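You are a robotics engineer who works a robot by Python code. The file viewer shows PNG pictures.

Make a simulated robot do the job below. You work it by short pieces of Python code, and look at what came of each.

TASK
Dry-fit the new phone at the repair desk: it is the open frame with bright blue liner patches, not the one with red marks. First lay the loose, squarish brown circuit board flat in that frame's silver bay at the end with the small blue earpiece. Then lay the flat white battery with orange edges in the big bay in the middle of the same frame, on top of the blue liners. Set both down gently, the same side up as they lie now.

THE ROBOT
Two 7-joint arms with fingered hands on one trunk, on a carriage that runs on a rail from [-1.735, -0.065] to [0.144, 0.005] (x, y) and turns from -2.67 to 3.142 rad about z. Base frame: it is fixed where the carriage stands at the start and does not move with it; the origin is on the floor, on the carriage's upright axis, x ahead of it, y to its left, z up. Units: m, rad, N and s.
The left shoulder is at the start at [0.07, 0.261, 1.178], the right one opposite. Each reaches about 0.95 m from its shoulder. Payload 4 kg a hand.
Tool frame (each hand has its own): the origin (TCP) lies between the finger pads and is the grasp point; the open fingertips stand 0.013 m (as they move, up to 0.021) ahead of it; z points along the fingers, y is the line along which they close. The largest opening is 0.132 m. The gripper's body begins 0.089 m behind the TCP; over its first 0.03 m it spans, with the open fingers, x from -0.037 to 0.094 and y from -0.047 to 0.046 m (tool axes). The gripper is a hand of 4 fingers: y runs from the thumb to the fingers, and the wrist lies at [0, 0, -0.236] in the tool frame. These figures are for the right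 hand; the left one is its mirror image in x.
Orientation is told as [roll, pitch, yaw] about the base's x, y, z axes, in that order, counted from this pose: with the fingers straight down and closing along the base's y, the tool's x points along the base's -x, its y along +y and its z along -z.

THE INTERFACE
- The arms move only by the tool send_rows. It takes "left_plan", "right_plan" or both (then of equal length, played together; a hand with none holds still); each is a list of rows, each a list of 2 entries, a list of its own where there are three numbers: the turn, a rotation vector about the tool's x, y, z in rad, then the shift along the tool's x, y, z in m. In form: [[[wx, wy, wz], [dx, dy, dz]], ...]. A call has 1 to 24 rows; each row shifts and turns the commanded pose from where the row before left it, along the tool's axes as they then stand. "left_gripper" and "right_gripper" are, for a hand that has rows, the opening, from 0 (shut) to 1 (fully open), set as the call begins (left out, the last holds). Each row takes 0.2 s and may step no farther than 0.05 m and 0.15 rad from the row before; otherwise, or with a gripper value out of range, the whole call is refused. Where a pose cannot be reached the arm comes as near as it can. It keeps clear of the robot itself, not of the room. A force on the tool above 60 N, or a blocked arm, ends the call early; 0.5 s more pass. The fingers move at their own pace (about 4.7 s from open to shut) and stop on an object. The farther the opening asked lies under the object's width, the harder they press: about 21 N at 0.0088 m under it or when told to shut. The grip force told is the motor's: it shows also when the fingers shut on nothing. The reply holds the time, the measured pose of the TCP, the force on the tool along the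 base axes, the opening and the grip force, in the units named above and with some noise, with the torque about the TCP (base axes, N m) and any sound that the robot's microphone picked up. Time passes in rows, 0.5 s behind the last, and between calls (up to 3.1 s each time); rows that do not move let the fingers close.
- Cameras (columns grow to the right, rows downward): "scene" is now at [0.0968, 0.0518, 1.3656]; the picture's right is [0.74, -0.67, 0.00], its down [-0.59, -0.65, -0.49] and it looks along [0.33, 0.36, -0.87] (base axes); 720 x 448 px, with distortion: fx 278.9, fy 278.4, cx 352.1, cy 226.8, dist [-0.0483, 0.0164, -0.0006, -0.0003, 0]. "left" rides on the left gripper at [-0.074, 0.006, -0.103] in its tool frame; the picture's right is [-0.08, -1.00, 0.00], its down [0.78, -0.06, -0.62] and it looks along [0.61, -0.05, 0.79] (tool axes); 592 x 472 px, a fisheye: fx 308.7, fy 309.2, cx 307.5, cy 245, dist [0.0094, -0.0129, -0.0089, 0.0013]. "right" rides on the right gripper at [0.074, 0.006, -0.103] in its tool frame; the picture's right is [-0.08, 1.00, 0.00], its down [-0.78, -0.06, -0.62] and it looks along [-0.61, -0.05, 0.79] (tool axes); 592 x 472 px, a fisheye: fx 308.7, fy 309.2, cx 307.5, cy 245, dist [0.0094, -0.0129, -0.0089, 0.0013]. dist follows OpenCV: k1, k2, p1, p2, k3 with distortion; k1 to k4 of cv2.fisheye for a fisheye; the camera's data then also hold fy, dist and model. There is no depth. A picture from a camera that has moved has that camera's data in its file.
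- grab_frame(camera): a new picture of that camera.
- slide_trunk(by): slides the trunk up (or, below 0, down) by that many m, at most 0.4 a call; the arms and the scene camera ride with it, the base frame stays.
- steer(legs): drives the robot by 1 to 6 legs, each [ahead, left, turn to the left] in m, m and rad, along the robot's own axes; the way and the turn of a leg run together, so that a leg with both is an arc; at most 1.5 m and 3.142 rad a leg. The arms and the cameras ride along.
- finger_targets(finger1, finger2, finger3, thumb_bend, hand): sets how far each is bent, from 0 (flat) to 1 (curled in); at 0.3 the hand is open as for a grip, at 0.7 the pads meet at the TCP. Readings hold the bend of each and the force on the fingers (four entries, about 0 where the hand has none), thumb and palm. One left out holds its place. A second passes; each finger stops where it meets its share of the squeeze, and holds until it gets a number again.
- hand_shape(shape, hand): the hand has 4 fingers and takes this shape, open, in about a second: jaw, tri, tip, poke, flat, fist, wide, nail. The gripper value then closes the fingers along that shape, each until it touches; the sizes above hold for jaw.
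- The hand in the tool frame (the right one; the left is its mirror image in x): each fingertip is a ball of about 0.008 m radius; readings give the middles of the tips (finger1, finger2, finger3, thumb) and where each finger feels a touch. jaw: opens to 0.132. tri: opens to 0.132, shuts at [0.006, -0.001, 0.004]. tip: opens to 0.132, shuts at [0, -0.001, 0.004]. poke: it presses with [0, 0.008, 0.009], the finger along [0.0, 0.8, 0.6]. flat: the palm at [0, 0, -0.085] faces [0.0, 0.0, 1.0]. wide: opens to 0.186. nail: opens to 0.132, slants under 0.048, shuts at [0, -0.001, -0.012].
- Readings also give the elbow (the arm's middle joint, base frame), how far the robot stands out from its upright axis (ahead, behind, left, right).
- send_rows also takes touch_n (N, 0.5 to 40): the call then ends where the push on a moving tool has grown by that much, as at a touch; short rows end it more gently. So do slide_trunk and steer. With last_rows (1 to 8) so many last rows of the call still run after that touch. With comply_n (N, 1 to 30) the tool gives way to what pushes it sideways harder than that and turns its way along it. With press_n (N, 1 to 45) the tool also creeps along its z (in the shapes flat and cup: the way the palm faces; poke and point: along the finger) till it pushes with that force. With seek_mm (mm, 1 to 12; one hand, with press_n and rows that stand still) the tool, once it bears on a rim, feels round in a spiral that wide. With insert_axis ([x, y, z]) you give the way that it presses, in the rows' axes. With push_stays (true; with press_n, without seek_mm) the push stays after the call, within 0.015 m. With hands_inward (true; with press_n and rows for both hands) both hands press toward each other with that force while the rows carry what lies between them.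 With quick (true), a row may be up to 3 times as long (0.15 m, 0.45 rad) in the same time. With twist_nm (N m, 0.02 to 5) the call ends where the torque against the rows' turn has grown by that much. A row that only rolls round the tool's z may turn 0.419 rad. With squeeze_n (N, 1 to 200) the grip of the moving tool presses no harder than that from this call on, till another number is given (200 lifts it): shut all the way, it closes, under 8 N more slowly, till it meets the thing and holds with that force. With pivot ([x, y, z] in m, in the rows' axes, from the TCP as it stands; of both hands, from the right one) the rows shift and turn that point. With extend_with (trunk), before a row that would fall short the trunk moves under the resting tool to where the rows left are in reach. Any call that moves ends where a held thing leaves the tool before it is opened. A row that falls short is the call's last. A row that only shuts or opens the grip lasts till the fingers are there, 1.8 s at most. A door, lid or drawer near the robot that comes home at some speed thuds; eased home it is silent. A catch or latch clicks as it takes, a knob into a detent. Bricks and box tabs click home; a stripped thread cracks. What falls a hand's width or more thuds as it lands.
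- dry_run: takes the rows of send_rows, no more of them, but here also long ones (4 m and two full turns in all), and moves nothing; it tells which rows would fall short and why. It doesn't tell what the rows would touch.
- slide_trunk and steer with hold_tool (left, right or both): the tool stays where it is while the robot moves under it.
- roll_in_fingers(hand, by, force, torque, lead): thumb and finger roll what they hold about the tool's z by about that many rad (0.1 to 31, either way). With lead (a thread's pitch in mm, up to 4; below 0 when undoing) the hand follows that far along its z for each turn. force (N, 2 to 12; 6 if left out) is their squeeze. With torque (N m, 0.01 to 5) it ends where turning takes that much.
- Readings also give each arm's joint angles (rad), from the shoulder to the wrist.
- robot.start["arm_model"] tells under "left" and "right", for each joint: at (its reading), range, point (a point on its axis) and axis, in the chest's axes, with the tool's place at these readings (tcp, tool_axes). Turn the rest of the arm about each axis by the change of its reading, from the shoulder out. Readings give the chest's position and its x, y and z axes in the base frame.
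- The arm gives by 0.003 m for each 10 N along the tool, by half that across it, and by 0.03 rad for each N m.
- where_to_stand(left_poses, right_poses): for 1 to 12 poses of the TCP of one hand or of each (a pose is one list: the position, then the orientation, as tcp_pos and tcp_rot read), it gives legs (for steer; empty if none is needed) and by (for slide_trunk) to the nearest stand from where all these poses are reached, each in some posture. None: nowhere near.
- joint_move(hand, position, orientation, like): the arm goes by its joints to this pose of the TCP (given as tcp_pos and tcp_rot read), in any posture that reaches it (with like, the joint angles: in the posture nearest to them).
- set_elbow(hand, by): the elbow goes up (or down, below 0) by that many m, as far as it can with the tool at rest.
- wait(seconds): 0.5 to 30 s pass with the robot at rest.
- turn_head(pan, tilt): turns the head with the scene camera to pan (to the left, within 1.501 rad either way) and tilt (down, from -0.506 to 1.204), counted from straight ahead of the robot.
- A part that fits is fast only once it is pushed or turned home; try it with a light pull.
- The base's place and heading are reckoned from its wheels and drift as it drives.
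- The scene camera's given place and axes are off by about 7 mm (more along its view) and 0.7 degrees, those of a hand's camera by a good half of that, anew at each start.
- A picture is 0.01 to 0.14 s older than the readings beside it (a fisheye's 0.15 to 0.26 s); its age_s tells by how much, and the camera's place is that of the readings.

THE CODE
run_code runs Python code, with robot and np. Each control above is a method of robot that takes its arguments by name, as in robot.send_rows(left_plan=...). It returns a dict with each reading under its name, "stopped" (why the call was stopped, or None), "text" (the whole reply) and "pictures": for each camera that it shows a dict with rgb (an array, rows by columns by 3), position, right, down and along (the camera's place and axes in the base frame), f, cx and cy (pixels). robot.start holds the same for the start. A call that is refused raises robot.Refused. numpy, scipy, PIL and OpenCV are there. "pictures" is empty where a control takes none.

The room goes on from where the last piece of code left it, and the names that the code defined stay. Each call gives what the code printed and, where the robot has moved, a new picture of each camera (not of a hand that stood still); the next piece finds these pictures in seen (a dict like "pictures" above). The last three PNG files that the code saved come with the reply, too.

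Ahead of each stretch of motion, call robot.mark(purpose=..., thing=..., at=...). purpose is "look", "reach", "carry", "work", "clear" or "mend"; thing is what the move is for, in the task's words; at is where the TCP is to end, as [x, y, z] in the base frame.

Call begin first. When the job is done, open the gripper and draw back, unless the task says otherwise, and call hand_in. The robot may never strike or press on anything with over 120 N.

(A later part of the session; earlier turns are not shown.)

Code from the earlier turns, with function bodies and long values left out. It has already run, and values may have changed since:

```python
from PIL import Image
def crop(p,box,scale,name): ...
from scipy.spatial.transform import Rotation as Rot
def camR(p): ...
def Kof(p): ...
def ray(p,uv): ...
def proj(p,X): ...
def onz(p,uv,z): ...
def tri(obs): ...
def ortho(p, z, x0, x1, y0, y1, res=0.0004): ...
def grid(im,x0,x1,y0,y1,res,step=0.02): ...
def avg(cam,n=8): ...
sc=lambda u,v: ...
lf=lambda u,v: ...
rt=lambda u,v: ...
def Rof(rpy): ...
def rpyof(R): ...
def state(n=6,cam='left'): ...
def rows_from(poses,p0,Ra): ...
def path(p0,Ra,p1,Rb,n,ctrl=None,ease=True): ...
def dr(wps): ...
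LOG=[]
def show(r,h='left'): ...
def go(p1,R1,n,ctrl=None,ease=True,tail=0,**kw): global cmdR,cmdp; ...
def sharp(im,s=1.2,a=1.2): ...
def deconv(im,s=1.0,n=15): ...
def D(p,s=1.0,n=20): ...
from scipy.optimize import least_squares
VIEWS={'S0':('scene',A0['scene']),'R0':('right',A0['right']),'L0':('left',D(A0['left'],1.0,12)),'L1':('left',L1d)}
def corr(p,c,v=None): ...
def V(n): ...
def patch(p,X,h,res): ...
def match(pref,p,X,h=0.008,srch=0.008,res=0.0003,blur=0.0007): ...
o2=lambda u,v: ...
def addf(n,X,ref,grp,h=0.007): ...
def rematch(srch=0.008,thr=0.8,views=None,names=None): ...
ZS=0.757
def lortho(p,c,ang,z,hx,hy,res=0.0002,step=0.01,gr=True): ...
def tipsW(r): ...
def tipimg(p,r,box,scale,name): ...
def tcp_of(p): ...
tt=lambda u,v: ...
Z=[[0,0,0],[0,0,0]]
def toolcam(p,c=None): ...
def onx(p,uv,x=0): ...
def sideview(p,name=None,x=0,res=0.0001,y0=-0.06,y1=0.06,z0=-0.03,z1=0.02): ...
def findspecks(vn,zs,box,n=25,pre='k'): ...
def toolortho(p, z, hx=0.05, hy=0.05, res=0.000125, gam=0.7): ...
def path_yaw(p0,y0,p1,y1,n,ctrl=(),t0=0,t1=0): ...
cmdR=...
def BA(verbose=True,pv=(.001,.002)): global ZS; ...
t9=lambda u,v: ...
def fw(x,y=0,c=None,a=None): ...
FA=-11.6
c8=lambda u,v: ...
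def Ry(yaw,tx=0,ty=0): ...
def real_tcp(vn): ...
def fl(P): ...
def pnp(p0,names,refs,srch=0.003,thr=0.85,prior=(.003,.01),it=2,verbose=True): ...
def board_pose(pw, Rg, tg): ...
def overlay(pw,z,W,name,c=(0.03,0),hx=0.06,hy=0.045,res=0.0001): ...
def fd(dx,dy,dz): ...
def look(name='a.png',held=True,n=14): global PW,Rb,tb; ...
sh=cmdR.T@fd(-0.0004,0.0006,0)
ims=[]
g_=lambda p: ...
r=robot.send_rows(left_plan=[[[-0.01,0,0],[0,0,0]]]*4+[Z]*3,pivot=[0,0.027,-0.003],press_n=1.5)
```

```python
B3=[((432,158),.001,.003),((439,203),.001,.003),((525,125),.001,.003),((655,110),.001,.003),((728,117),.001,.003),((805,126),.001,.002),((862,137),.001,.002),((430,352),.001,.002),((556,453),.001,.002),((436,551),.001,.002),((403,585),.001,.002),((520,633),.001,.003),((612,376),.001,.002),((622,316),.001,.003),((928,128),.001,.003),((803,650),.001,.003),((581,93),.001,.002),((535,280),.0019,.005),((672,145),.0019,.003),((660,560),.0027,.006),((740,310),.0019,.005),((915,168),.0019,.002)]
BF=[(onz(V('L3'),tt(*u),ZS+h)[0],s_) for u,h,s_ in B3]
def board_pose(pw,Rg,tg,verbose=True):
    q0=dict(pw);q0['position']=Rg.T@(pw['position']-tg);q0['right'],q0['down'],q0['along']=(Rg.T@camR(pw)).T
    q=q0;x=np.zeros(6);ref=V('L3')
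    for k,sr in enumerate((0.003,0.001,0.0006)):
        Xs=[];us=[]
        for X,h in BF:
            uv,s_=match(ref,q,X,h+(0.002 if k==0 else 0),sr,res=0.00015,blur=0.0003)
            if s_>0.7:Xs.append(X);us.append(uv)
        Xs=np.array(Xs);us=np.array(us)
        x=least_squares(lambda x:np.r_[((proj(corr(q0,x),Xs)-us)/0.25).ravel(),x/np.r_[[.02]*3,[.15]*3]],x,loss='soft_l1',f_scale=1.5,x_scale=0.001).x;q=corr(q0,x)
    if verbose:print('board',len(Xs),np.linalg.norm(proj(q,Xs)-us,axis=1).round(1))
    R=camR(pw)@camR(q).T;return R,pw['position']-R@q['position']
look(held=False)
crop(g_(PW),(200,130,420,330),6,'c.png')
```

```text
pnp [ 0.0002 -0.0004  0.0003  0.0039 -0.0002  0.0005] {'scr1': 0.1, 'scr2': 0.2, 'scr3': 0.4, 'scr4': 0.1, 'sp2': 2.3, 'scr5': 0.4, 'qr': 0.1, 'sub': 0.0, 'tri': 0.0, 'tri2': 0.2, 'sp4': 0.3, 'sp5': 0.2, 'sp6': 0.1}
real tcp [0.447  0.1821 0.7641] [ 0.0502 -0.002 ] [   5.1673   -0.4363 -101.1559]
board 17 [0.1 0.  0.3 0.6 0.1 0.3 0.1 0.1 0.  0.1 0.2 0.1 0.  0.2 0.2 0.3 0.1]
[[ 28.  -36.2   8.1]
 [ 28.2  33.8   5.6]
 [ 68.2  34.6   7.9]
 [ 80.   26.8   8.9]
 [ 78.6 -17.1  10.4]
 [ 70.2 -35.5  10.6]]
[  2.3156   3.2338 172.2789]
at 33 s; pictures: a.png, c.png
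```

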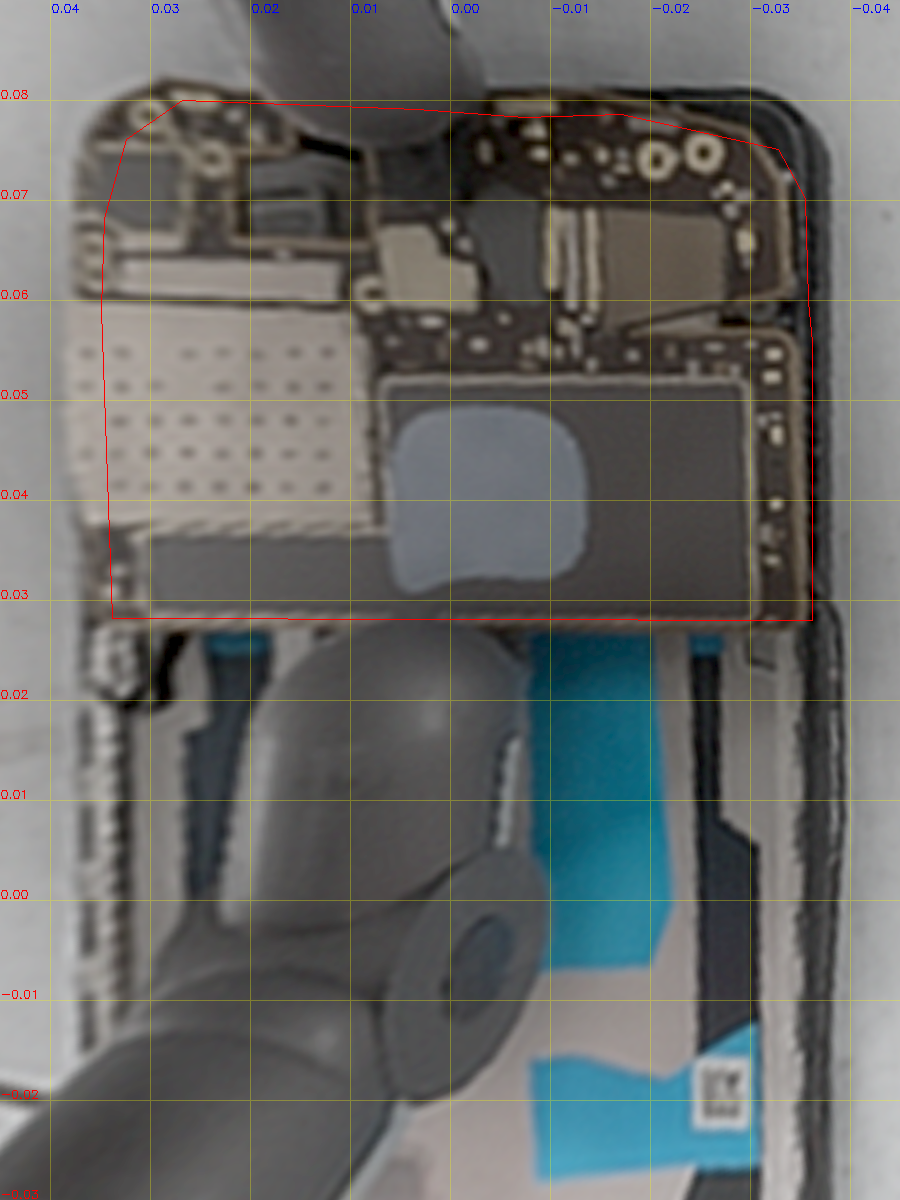

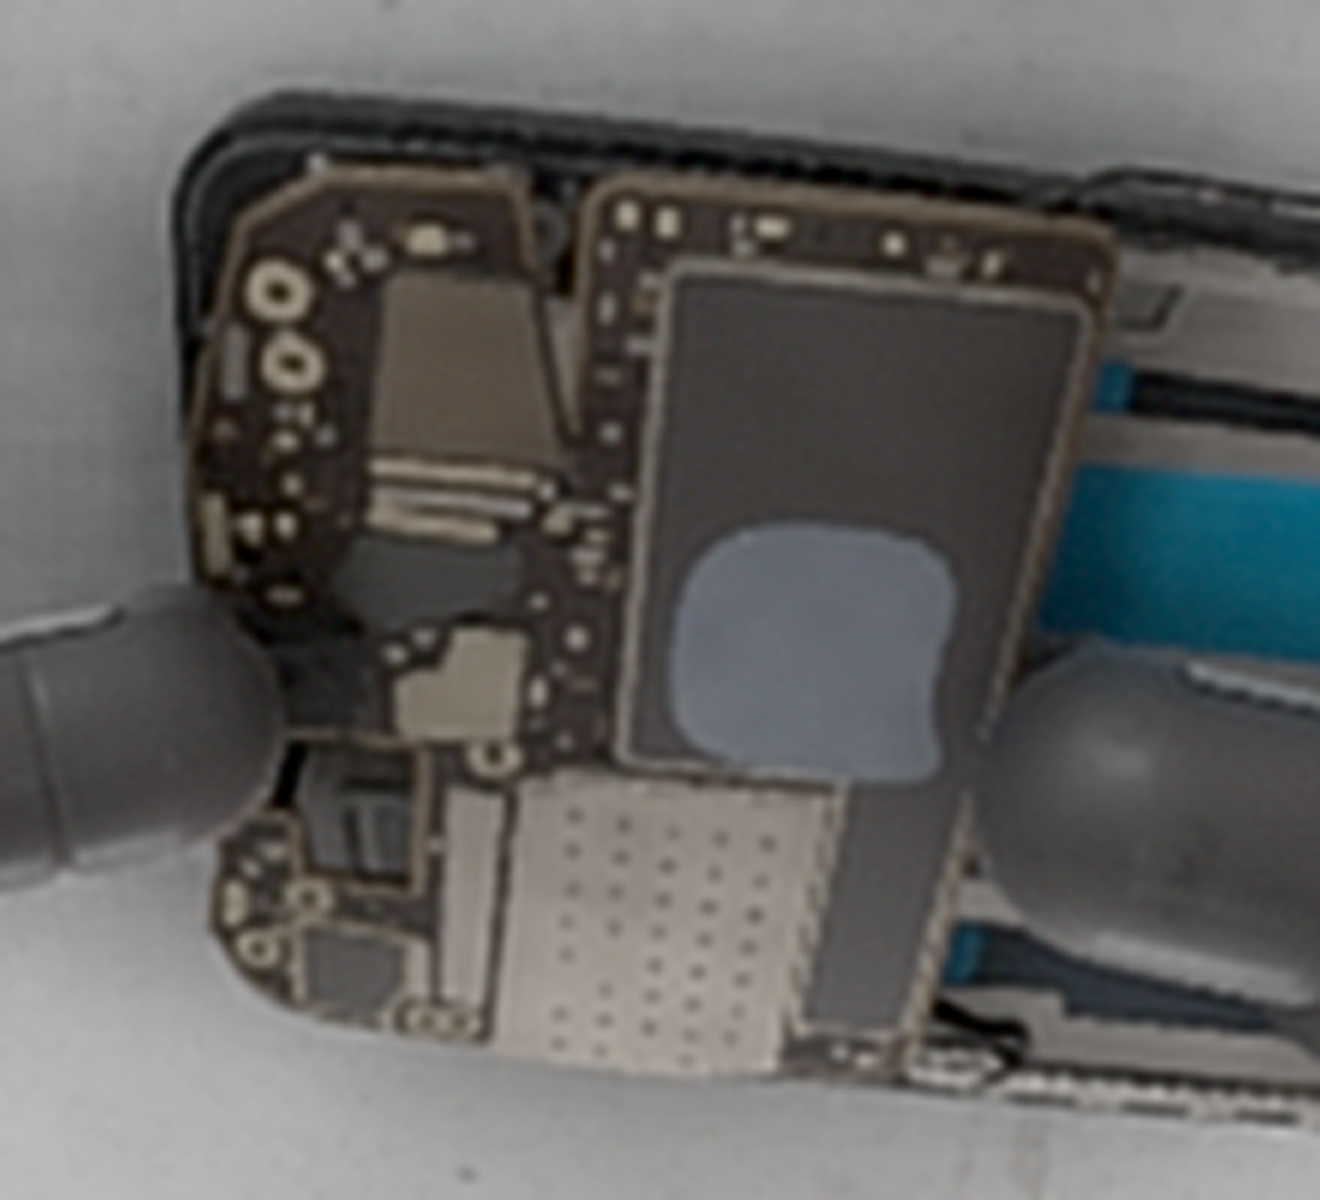

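```python
r=robot.send_rows(left_plan=[[[0.0135,-0.007,0],[0.0002,-0.00005,0]]]*5+[Z]*3,pivot=[-0.035,-0.018,-0.0035],press_n=1.2);show(r)
look(held=False)
```

```text
stopped: None t 35.1
  left_tcp_pos [0.4474, 0.1806, 0.7639]
  left_tcp_rot [0.028, -0.037, -1.764]
  left_wrist_force [0.3, 0.1, 1.2]
  left_mean force [0.1, 0.36, 1.05]
  left_ft_torque [-0.03, 0.0, 0.01]
  left_gripper_width 0.0415
  left_grip_force 5.3
  left_shape nail
  left_bend [0.11, 0.61, 0.11, 0.45]
  left_finger forces [0.0, 9.8, 0.0, 0.1, 7.2, 0.1]
  left_fingertips [[-0.0232, 0.0917, -0.0045], [-0.0006, 0.0303, -0.0105], [0.0228, 0.0925, -0.0046], [0.0003, -0.0293, -0.0122]]
  left_touch [None, [0.0015, 0.0274, -0.0032], None, [0.0014, -0.0231, -0.0045]]
  left_joint angles [0.937, 0.757, -1.257, 1.878, -2.035, 1.525, -2.286]
  left_elbow [0.3123, 0.4951, 1.0137]
  left joints allow a turn about the tool's z of [0.698, -5.585]
  chest position [0.0008, 0.0005, 1.1787]
  right_mean force [-0.13, 0.1, 0.19]
pnp [ 0.0012 -0.0011  0.0014 -0.0017 -0.0031  0.0019] {'sp2': 2.7, 'qr': 0.2, 'sub': 0.1, 'tri': 0.3, 'tri2': 0.1, 'sp4': 0.2, 'sp5': 0.4, 'sp6': 0.1}
real tcp [0.4467 0.1827 0.7632] [ 0.0498 -0.0014] [   1.7591   -1.9144 -101.0777]
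board 17 [0.2 0.1 0.1 0.5 0.3 0.2 0.2 0.1 0.2 0.2 0.  0.1 0.3 0.1 0.1 0.3 0.4]
[[ 28.  -35.6   8.7]
 [ 27.9  34.3   5.4]
 [ 68.   35.2   5.5]
 [ 79.8  27.4   5.9]
 [ 78.6 -16.5   7.9]
 [ 70.2 -34.9   8.8]]
[  2.6861  -0.0076 172.3262]
at 35 s; pictures: scene, left, a.png
```

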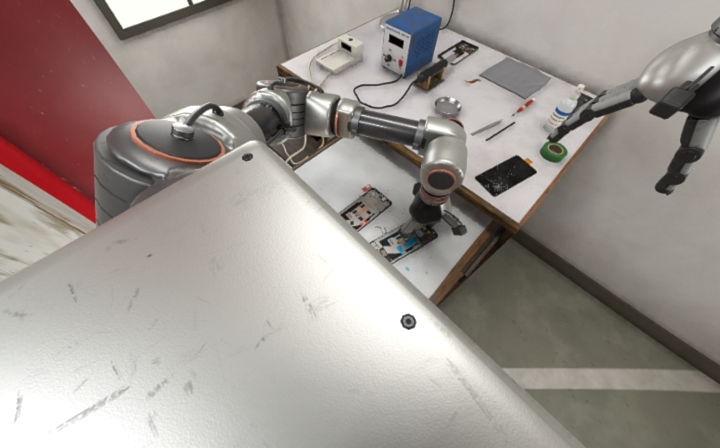

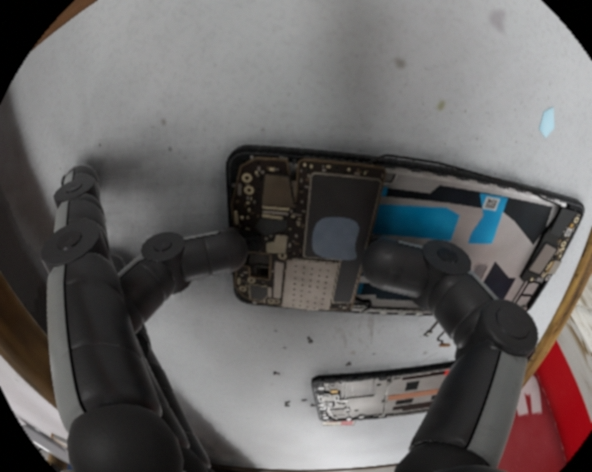

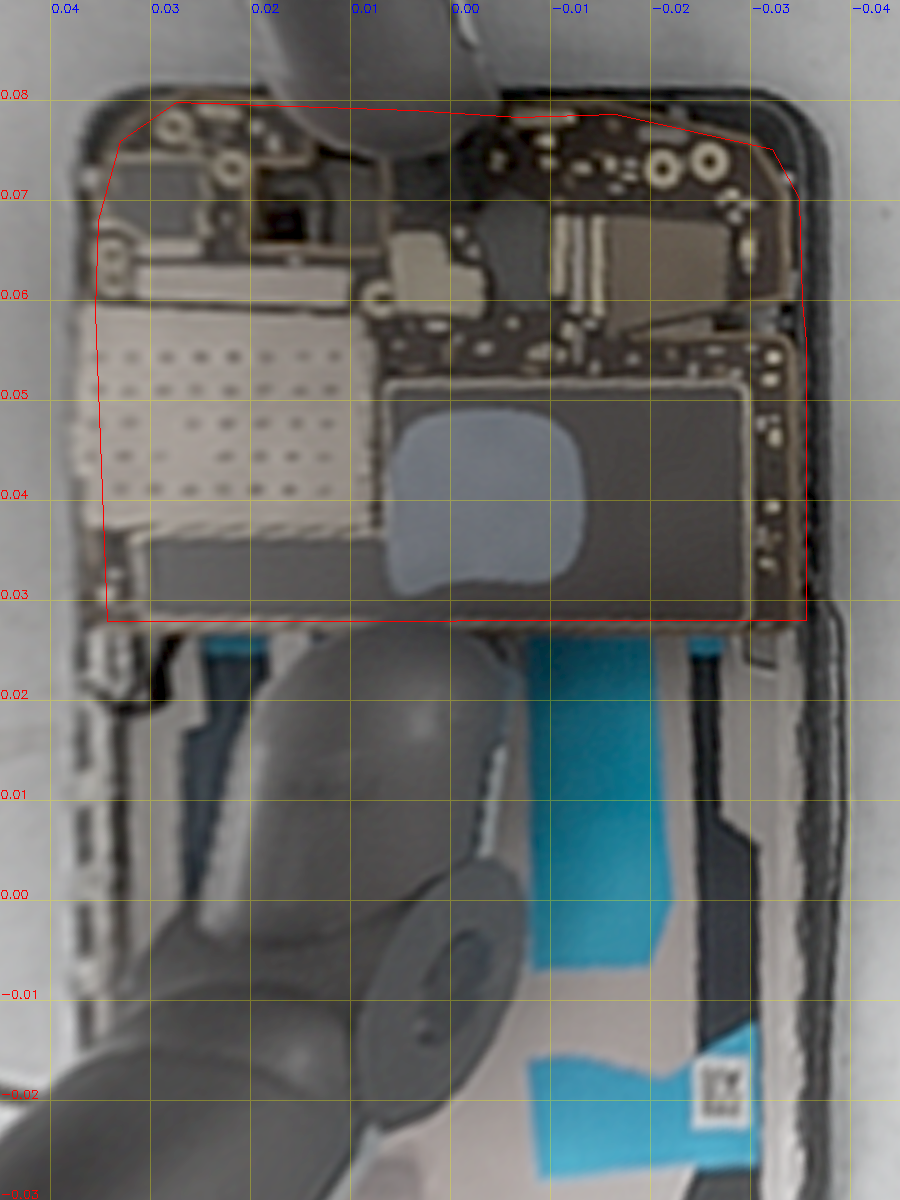

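```python
robot.mark(purpose='clear',thing='brown circuit board',at=[0.447,0.181,0.80])
r=robot.send_rows(left_plan=[Z]*2,left_gripper=0.048/0.132);show(r)
look(held=False)
```

```text
stopped: None t 36.3
  left_tcp_pos [0.4473, 0.1806, 0.7635]
  left_tcp_rot [0.027, -0.036, -1.765]
  left_wrist_force [0.5, -0.2, 0.5]
  left_mean force [0.08, 0.16, 0.51]
  left_ft_torque [-0.01, -0.01, 0.01]
  left_gripper_width 0.0453
  left_grip_force 0.1
  left_shape nail
  left_bend [0.11, 0.58, 0.11, 0.42]
  left_finger forces [0.1, 0.2, 0.0, 0.0, 0.1, 0.0]
  left_fingertips [[-0.0232, 0.0917, -0.0045], [0.0001, 0.0329, -0.0101], [0.0228, 0.0925, -0.0046], [-0.0001, -0.0318, -0.0121]]
  left_joint angles [0.937, 0.757, -1.257, 1.878, -2.037, 1.525, -2.285]
  left_elbow [0.3123, 0.4951, 1.0137]
  left joints allow a turn about the tool's z of [0.698, -5.585]
  chest position [0.0008, 0.0005, 1.1787]
  right_mean force [0.07, 0.33, 0.14]
pnp [ 0.0009 -0.0007  0.0016  0.0033 -0.0008  0.0029] {'scr4': 0.1, 'sp2': 2.7, 'qr': 0.1, 'sub': 0.0, 'tri': 0.1, 'tri2': 0.1, 'sp4': 0.4, 'sp5': 0.5, 'sp6': 0.2}
real tcp [0.4467 0.1826 0.7626] [ 0.0498 -0.0015] [   1.6812   -2.1498 -101.0544]
board 16 [0.1 0.1 0.2 0.5 0.1 0.2 0.3 0.1 0.3 0.3 0.1 0.1 0.3 0.1 0.1 0.2]
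[[ 28.  -35.4   8.7]
 [ 28.   34.5   5.5]
 [ 68.1  35.3   5. ]
 [ 79.9  27.6   5.2]
 [ 78.6 -16.4   7.2]
 [ 70.3 -34.8   8.1]]
[  2.5222  -0.9255 172.279 ]
at 36 s; pictures: scene, left, a.png
```

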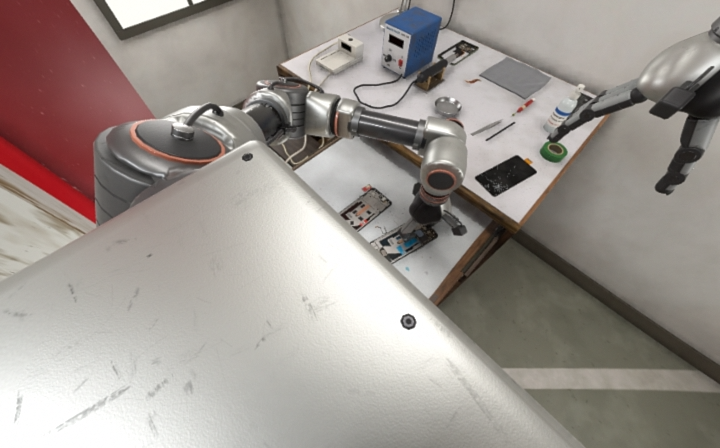

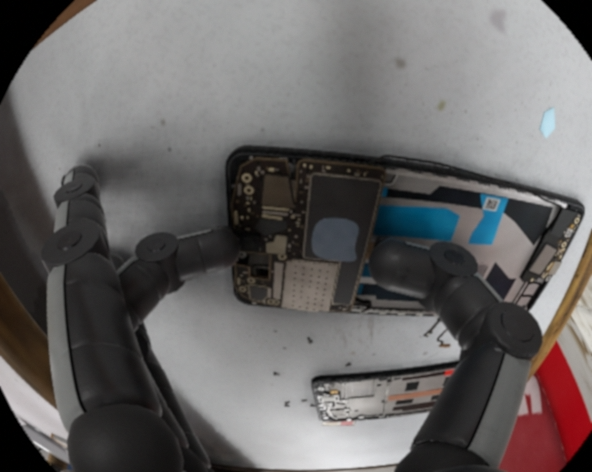

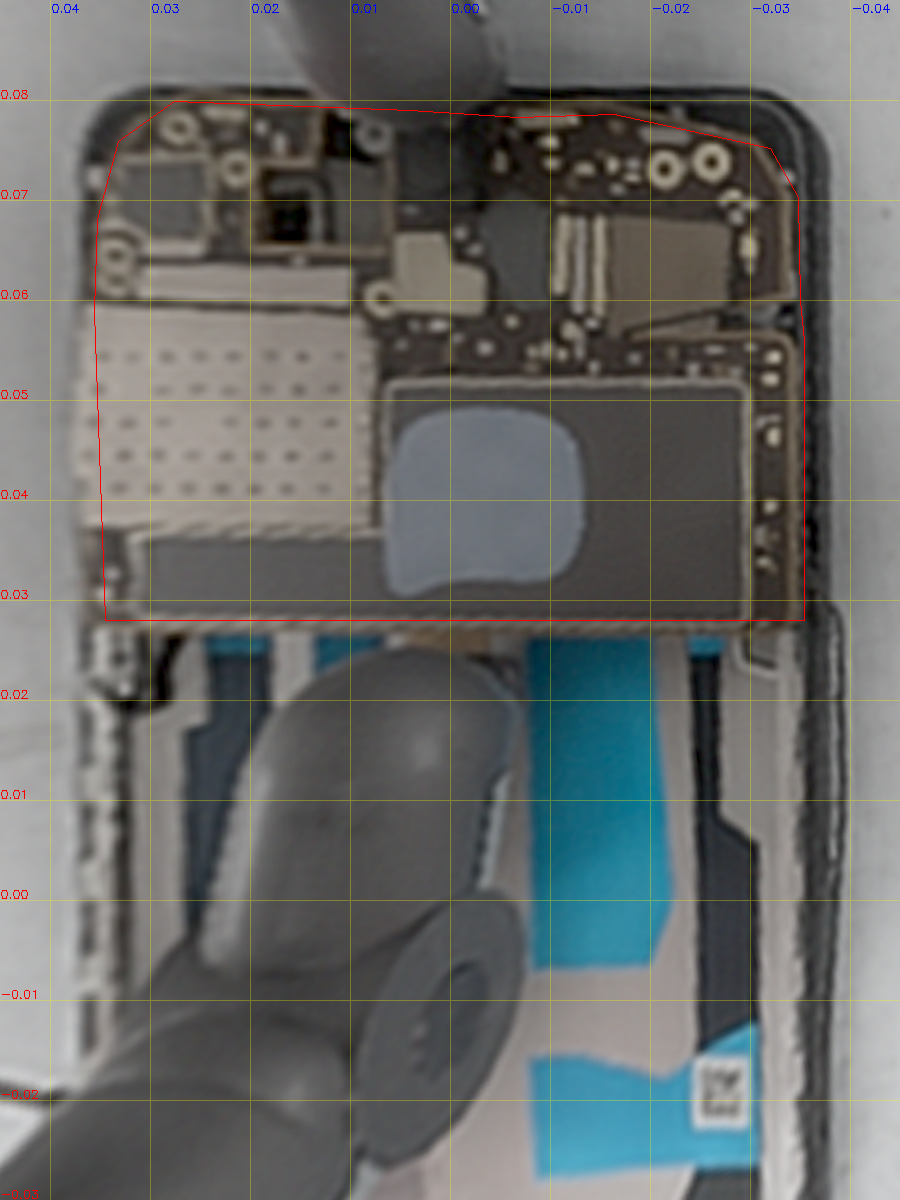

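```python
PW11=PW
ims=[]
for p in(V('L0'),V('L1'),V('L2'),V('L9'),V('L10'),PW11,V('S0')):
    im=lortho(p,fw(-0.01,-0.035),FA,ZS+0.007,0.065,0.016,res=0.00015,gr=False)
    ims.append(grid((255*(im/255.)**0.8).astype(np.uint8),-0.075,0.055,-0.051,-0.019,0.00015,0.01))
Image.fromarray(np.hstack(ims)).save('a.png')
ims=[]
for p in(V('L0'),V('L1'),V('L2'),V('L9'),V('L10'),PW11,V('S0')):
    im=lortho(p,fw(-0.01,0.031),FA,ZS+0.0035,0.065,0.016,res=0.00015,gr=False)
    ims.append(grid((255*(im/255.)**0.8).astype(np.uint8),-0.075,0.055,0.015,0.047,0.00015,0.01))
Image.fromarray(np.hstack(ims)).save('b.png')
crop(g_(PW11),(360,140,592,330),6,'c.png')
```

```text
at 36 s; pictures: a.png, b.png, c.png
```

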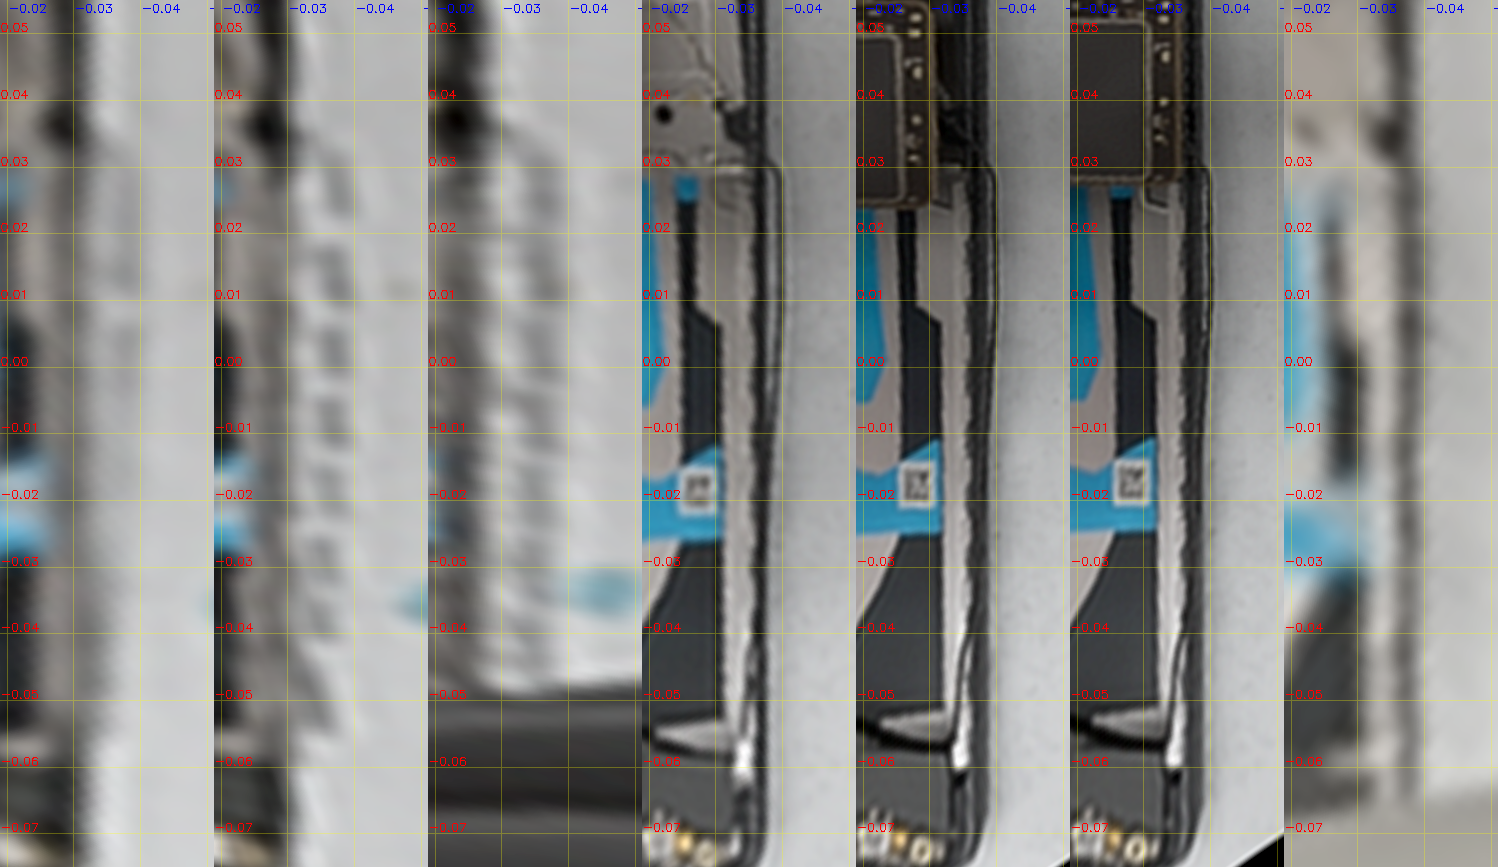

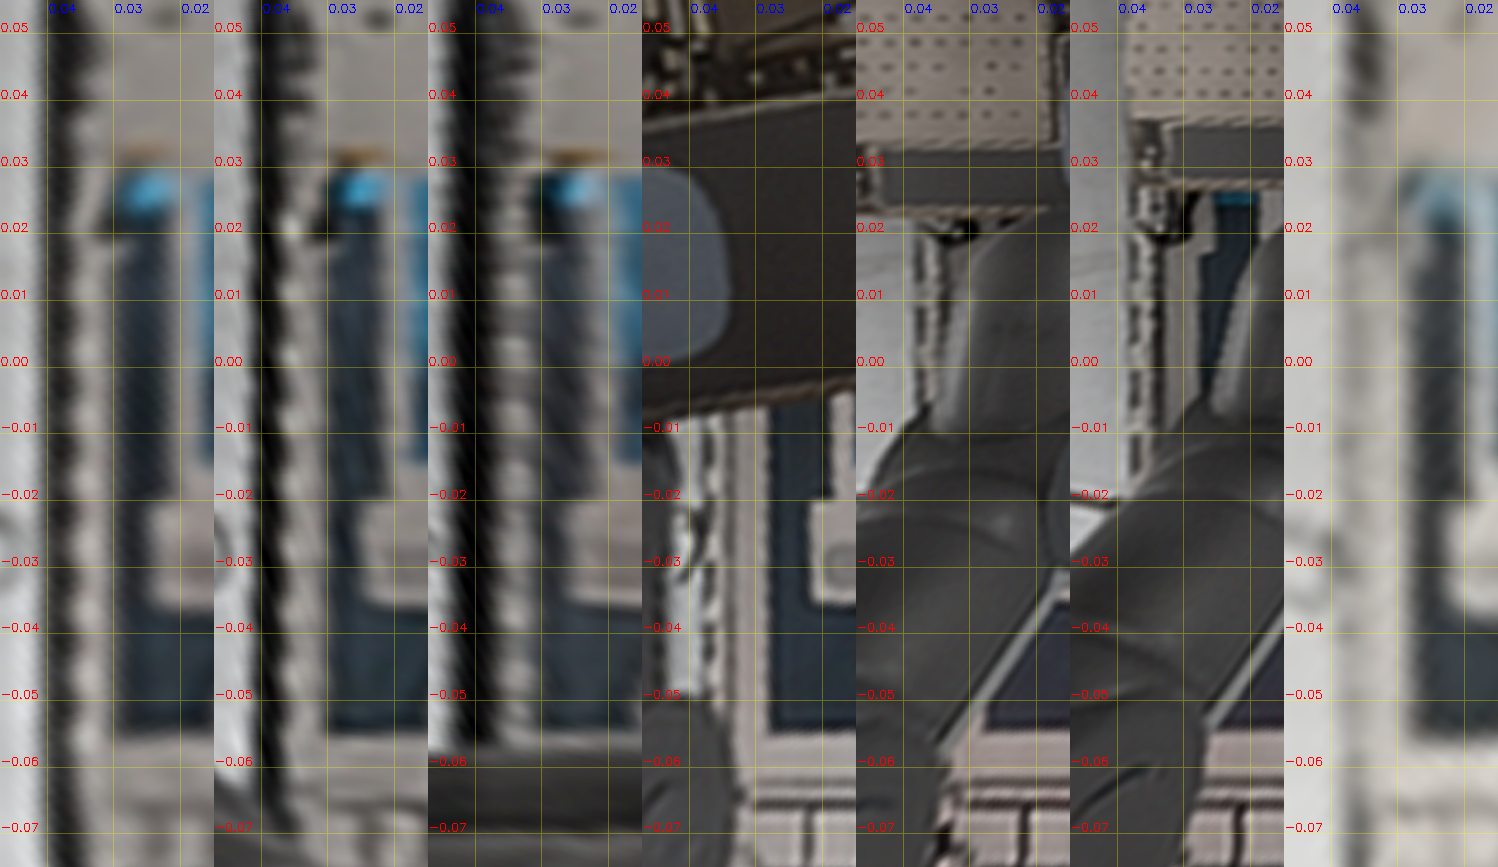

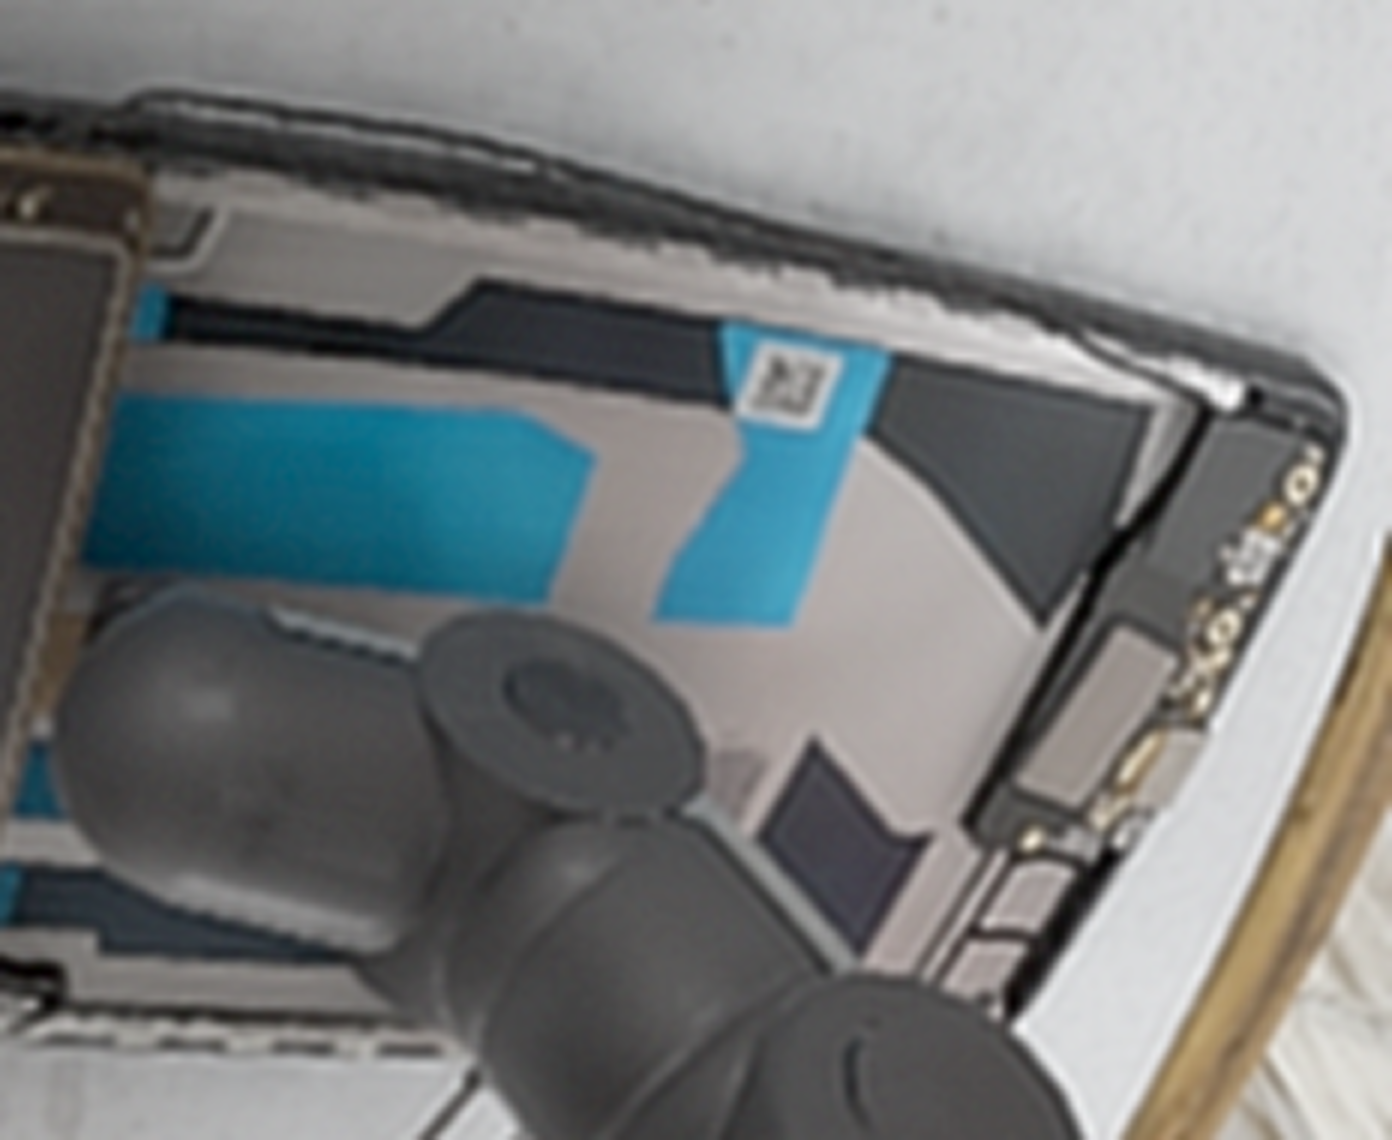

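```python
print(onz(V('S0'),[(385,107),(356,90),(400,98),(410,85),(448,116),(470,134)],0.831))
r0=LOG[-1]
cmdR=Ry(-101.1,-0.05)@Rot.from_rotvec([-0.04,0,0]).as_matrix()@Rot.from_rotvec([0.0675,-0.035,0]).as_matrix()
cmdp=np.array([0.4478,0.1808,0.7633]);print(rpyof(cmdR),r0['left_tcp_rot'])
robot.mark(purpose='clear',thing='brown circuit board',at=[0.448,0.181,0.815])
r=go([0.448,0.181,0.815],Ry(-101.1),5)
look(held=False)
PW12=PW
Image.fromarray(np.hstack([lortho(V(v),(0.657,0.356),10.3,0.8342,0.06,0.045,res=0.00018) for v in('L1','R0','S0')])).save('b.png')
```

```text
[[0.6577 0.5202 0.831 ]
 [0.6502 0.6412 0.831 ]
 [0.7239 0.5193 0.831 ]
 [0.7983 0.5434 0.831 ]
 [0.7675 0.3664 0.831 ]
 [0.7524 0.2769 0.831 ]]
[ 0.0225 -0.0349 -1.7665] [0.027, -0.036, -1.765]
stopped: None t 37.7
  left_tcp_pos [0.4472, 0.1836, 0.8175]
  left_tcp_rot [0.005, -0.003, -1.763]
  left_wrist_force [0.1, -0.2, -0.3]
  left_ft_torque [-0.01, -0.02, -0.01]
  left_gripper_width 0.0482
  left_grip_force 0.1
  left_shape nail
  left_bend [0.0, 0.59, 0.02, 0.42]
  left_finger forces [0.1, 0.0, 0.0, 0.0, 0.1, 0.0]
  left_fingertips [[-0.0219, 0.1028, -0.0128], [-0.0002, 0.0324, -0.0116], [0.0236, 0.1006, -0.0098], [0.0006, -0.0327, -0.0134]]
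  left_joint angles [1.026, 0.75, -1.23, 1.927, -1.955, 1.655, -2.244]
  left_elbow [0.3238, 0.4959, 1.0381]
  left joints allow a turn about the tool's z of [0.698, -5.411]
  chest position [0.0007, 0.0007, 1.1787]
pnp [-0.0003 -0.0023  0.001  -0.0007 -0.      0.0017] {'scr1': 0.2, 'scr2': 0.1, 'scr3': 0.3, 'scr4': 0.1, 'blue': 0.1, 'sp2': 0.4, 'b4': 0.5, 'scr5': 0.5, 'qr': 0.1, 'hp': 0.1, 'sub': 0.2, 'tri': 0.2, 'tri2': 0.1, 'sp4': 0.1, 'sp5': 0.3, 'sp6': 0.1, 'sp7': 0.1}
real tcp [0.4462 0.1847 0.8144] [0.0489 0.0005] [   0.3409   -0.074  -101.0405]
board 16 [0.1 0.1 0.1 0.5 0.3 0.5 0.  0.1 0.2 0.1 0.  0.1 0.1 0.2 0.1 0.5]
[[ 27.9 -35.5   8.7]
 [ 27.9  34.5   5.4]
 [ 68.   35.3   5. ]
 [ 79.8  27.5   5.2]
 [ 78.6 -16.4   7.3]
 [ 70.2 -34.8   8.2]]
[  2.6543  -0.7106 172.2777]
at 38 s; pictures: scene, left, a.png, b.png
```

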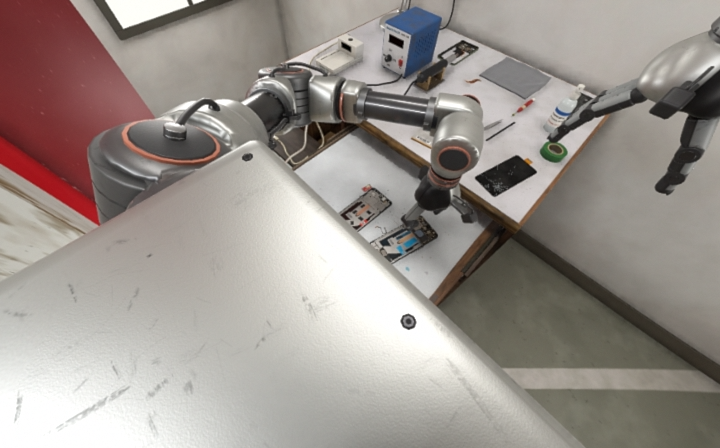

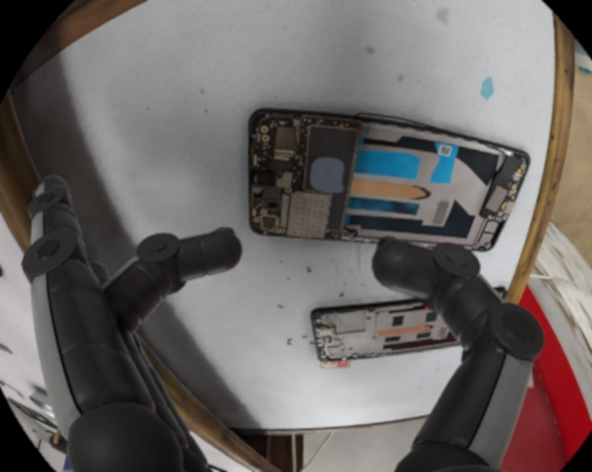

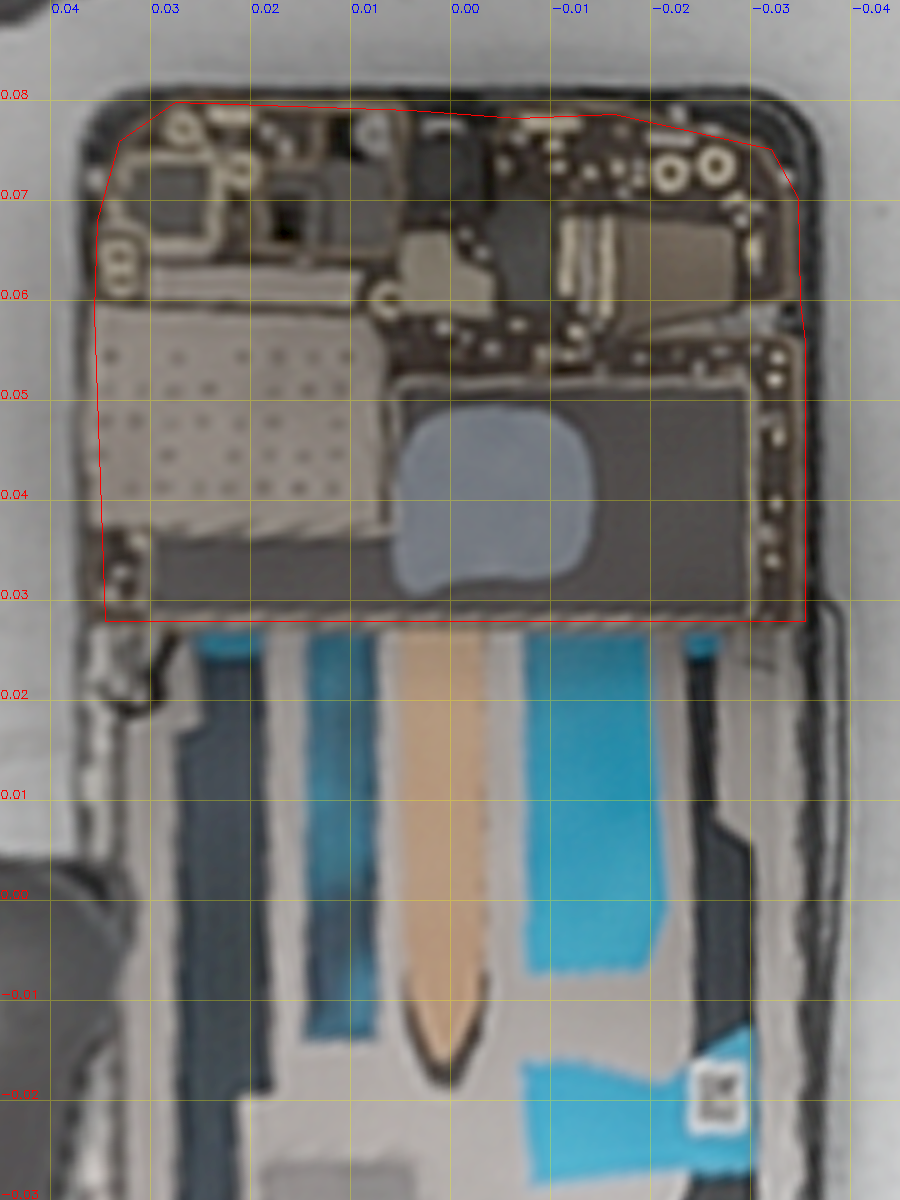

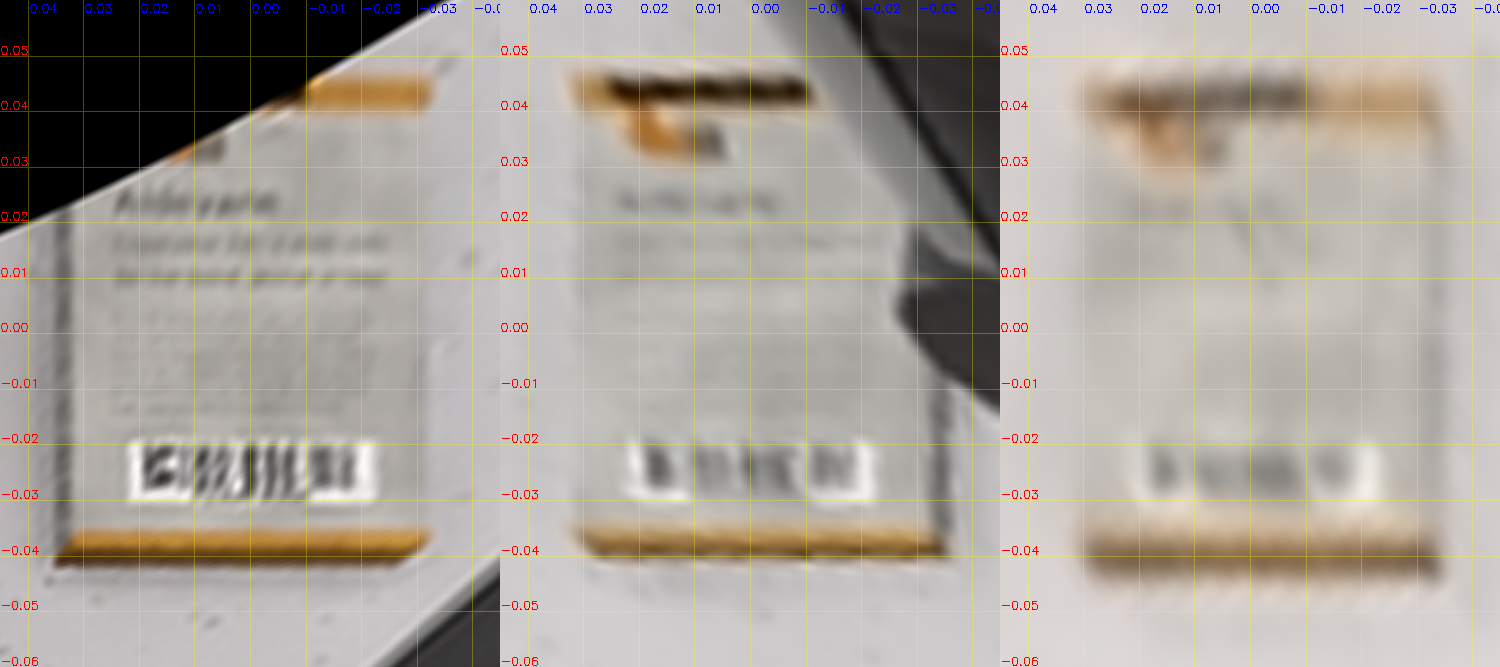

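```python
TC=np.array([0.6609,0.3567]);TA=10.3
robot.mark(purpose='reach',thing='white battery with orange edges',at=[0.661,0.357,0.85])
poses=path_yaw(cmdp,-101.1,[0.6612,0.3567,0.877],TA,17,ctrl=[[0.445,0.20,0.95],[0.62,0.34,0.95]])
print(np.array([np.r_[p,np.degrees(rpyof(R)[2])] for p,R in poses]))
rows=rows_from(poses,cmdp,cmdR)
d_=robot.dry_run(left_plan=rows);print(d_['text'])
if d_['text'].startswith('every row'):
    robot.hand_shape(shape='jaw',hand='left')
    r=robot.send_rows(left_plan=rows,left_gripper=0.070/0.132);show(r);cmdp,cmdR=poses[-1]
    p=D(avg('left',20));VIEWS['T1']=('left',p)
    Image.fromarray(lortho(V('T1'),TC,TA,0.8342,0.06,0.06,res=0.00012)).save('a.png')
    print(real_tcp('T1')[0],np.degrees(rpyof(real_tcp('T1')[1])))
```

```text
[[  0.448    0.182    0.8215 -99.2749]
 [  0.4496   0.1862   0.8398 -93.7995]
 [  0.4554   0.1943   0.8617 -86.3559]
 [  0.4649   0.2048   0.8801 -78.9094]
 [  0.4775   0.2173   0.8952 -71.4628]
 [  0.4927   0.2312   0.9072 -64.0163]
 [  0.5098   0.2462   0.9161 -56.5698]
 [  0.5284   0.2618   0.9221 -49.1233]
 [  0.5478   0.2776   0.9252 -41.6767]
 [  0.5676   0.2932   0.9256 -34.2302]
 [  0.5871   0.308    0.9233 -26.7837]
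 [  0.6058   0.3218   0.9186 -19.3372]
 [  0.6231   0.334    0.9114 -11.8906]
 [  0.6385   0.3442   0.902   -4.4441]
 [  0.6515   0.3519   0.8904   2.9995]
 [  0.6591   0.3558   0.8805   8.4749]
 [  0.6612   0.3567   0.877   10.3   ]]
every row is in reach
left fingertips at the last pose, as now bent (base frame): [[0.665, 0.463, 0.889], [0.655, 0.389, 0.888], [0.62, 0.453, 0.887], [0.667, 0.325, 0.89]]
stopped: None t 42.4
  left_tcp_pos [0.6615, 0.3564, 0.8765]
  left_tcp_rot [-0.001, 0.007, 0.183]
  left_wrist_force [-0.4, 0.7, -0.4]
  left_ft_torque [-0.02, 0.01, -0.01]
  left_gripper_width 0.0703
  left_grip_force 0.0
  left_shape jaw
  left_bend [0.49, 0.49, 0.49, 0.48]
  left_finger forces [0.1, 0.1, 0.0, 0.0, 0.1, 0.0]
  left_fingertips [[-0.0233, 0.0428, 0.0052], [0.0003, 0.0426, 0.0045], [0.0225, 0.0434, 0.0048], [0.0002, -0.0452, 0.0043]]
  left_joint angles [1.22, 0.714, -1.07, 1.086, -1.925, 1.681, -1.1]
  left_elbow [0.3568, 0.4853, 1.089]
  left joints allow a turn about the tool's z of [1.92, -4.189]
  chest position [0.0007, 0.0005, 1.1788]
[0.6598 0.3563 0.8771] [ 0.1057  0.4744 10.5565]
at 42 s; pictures: scene, left, a.png
```

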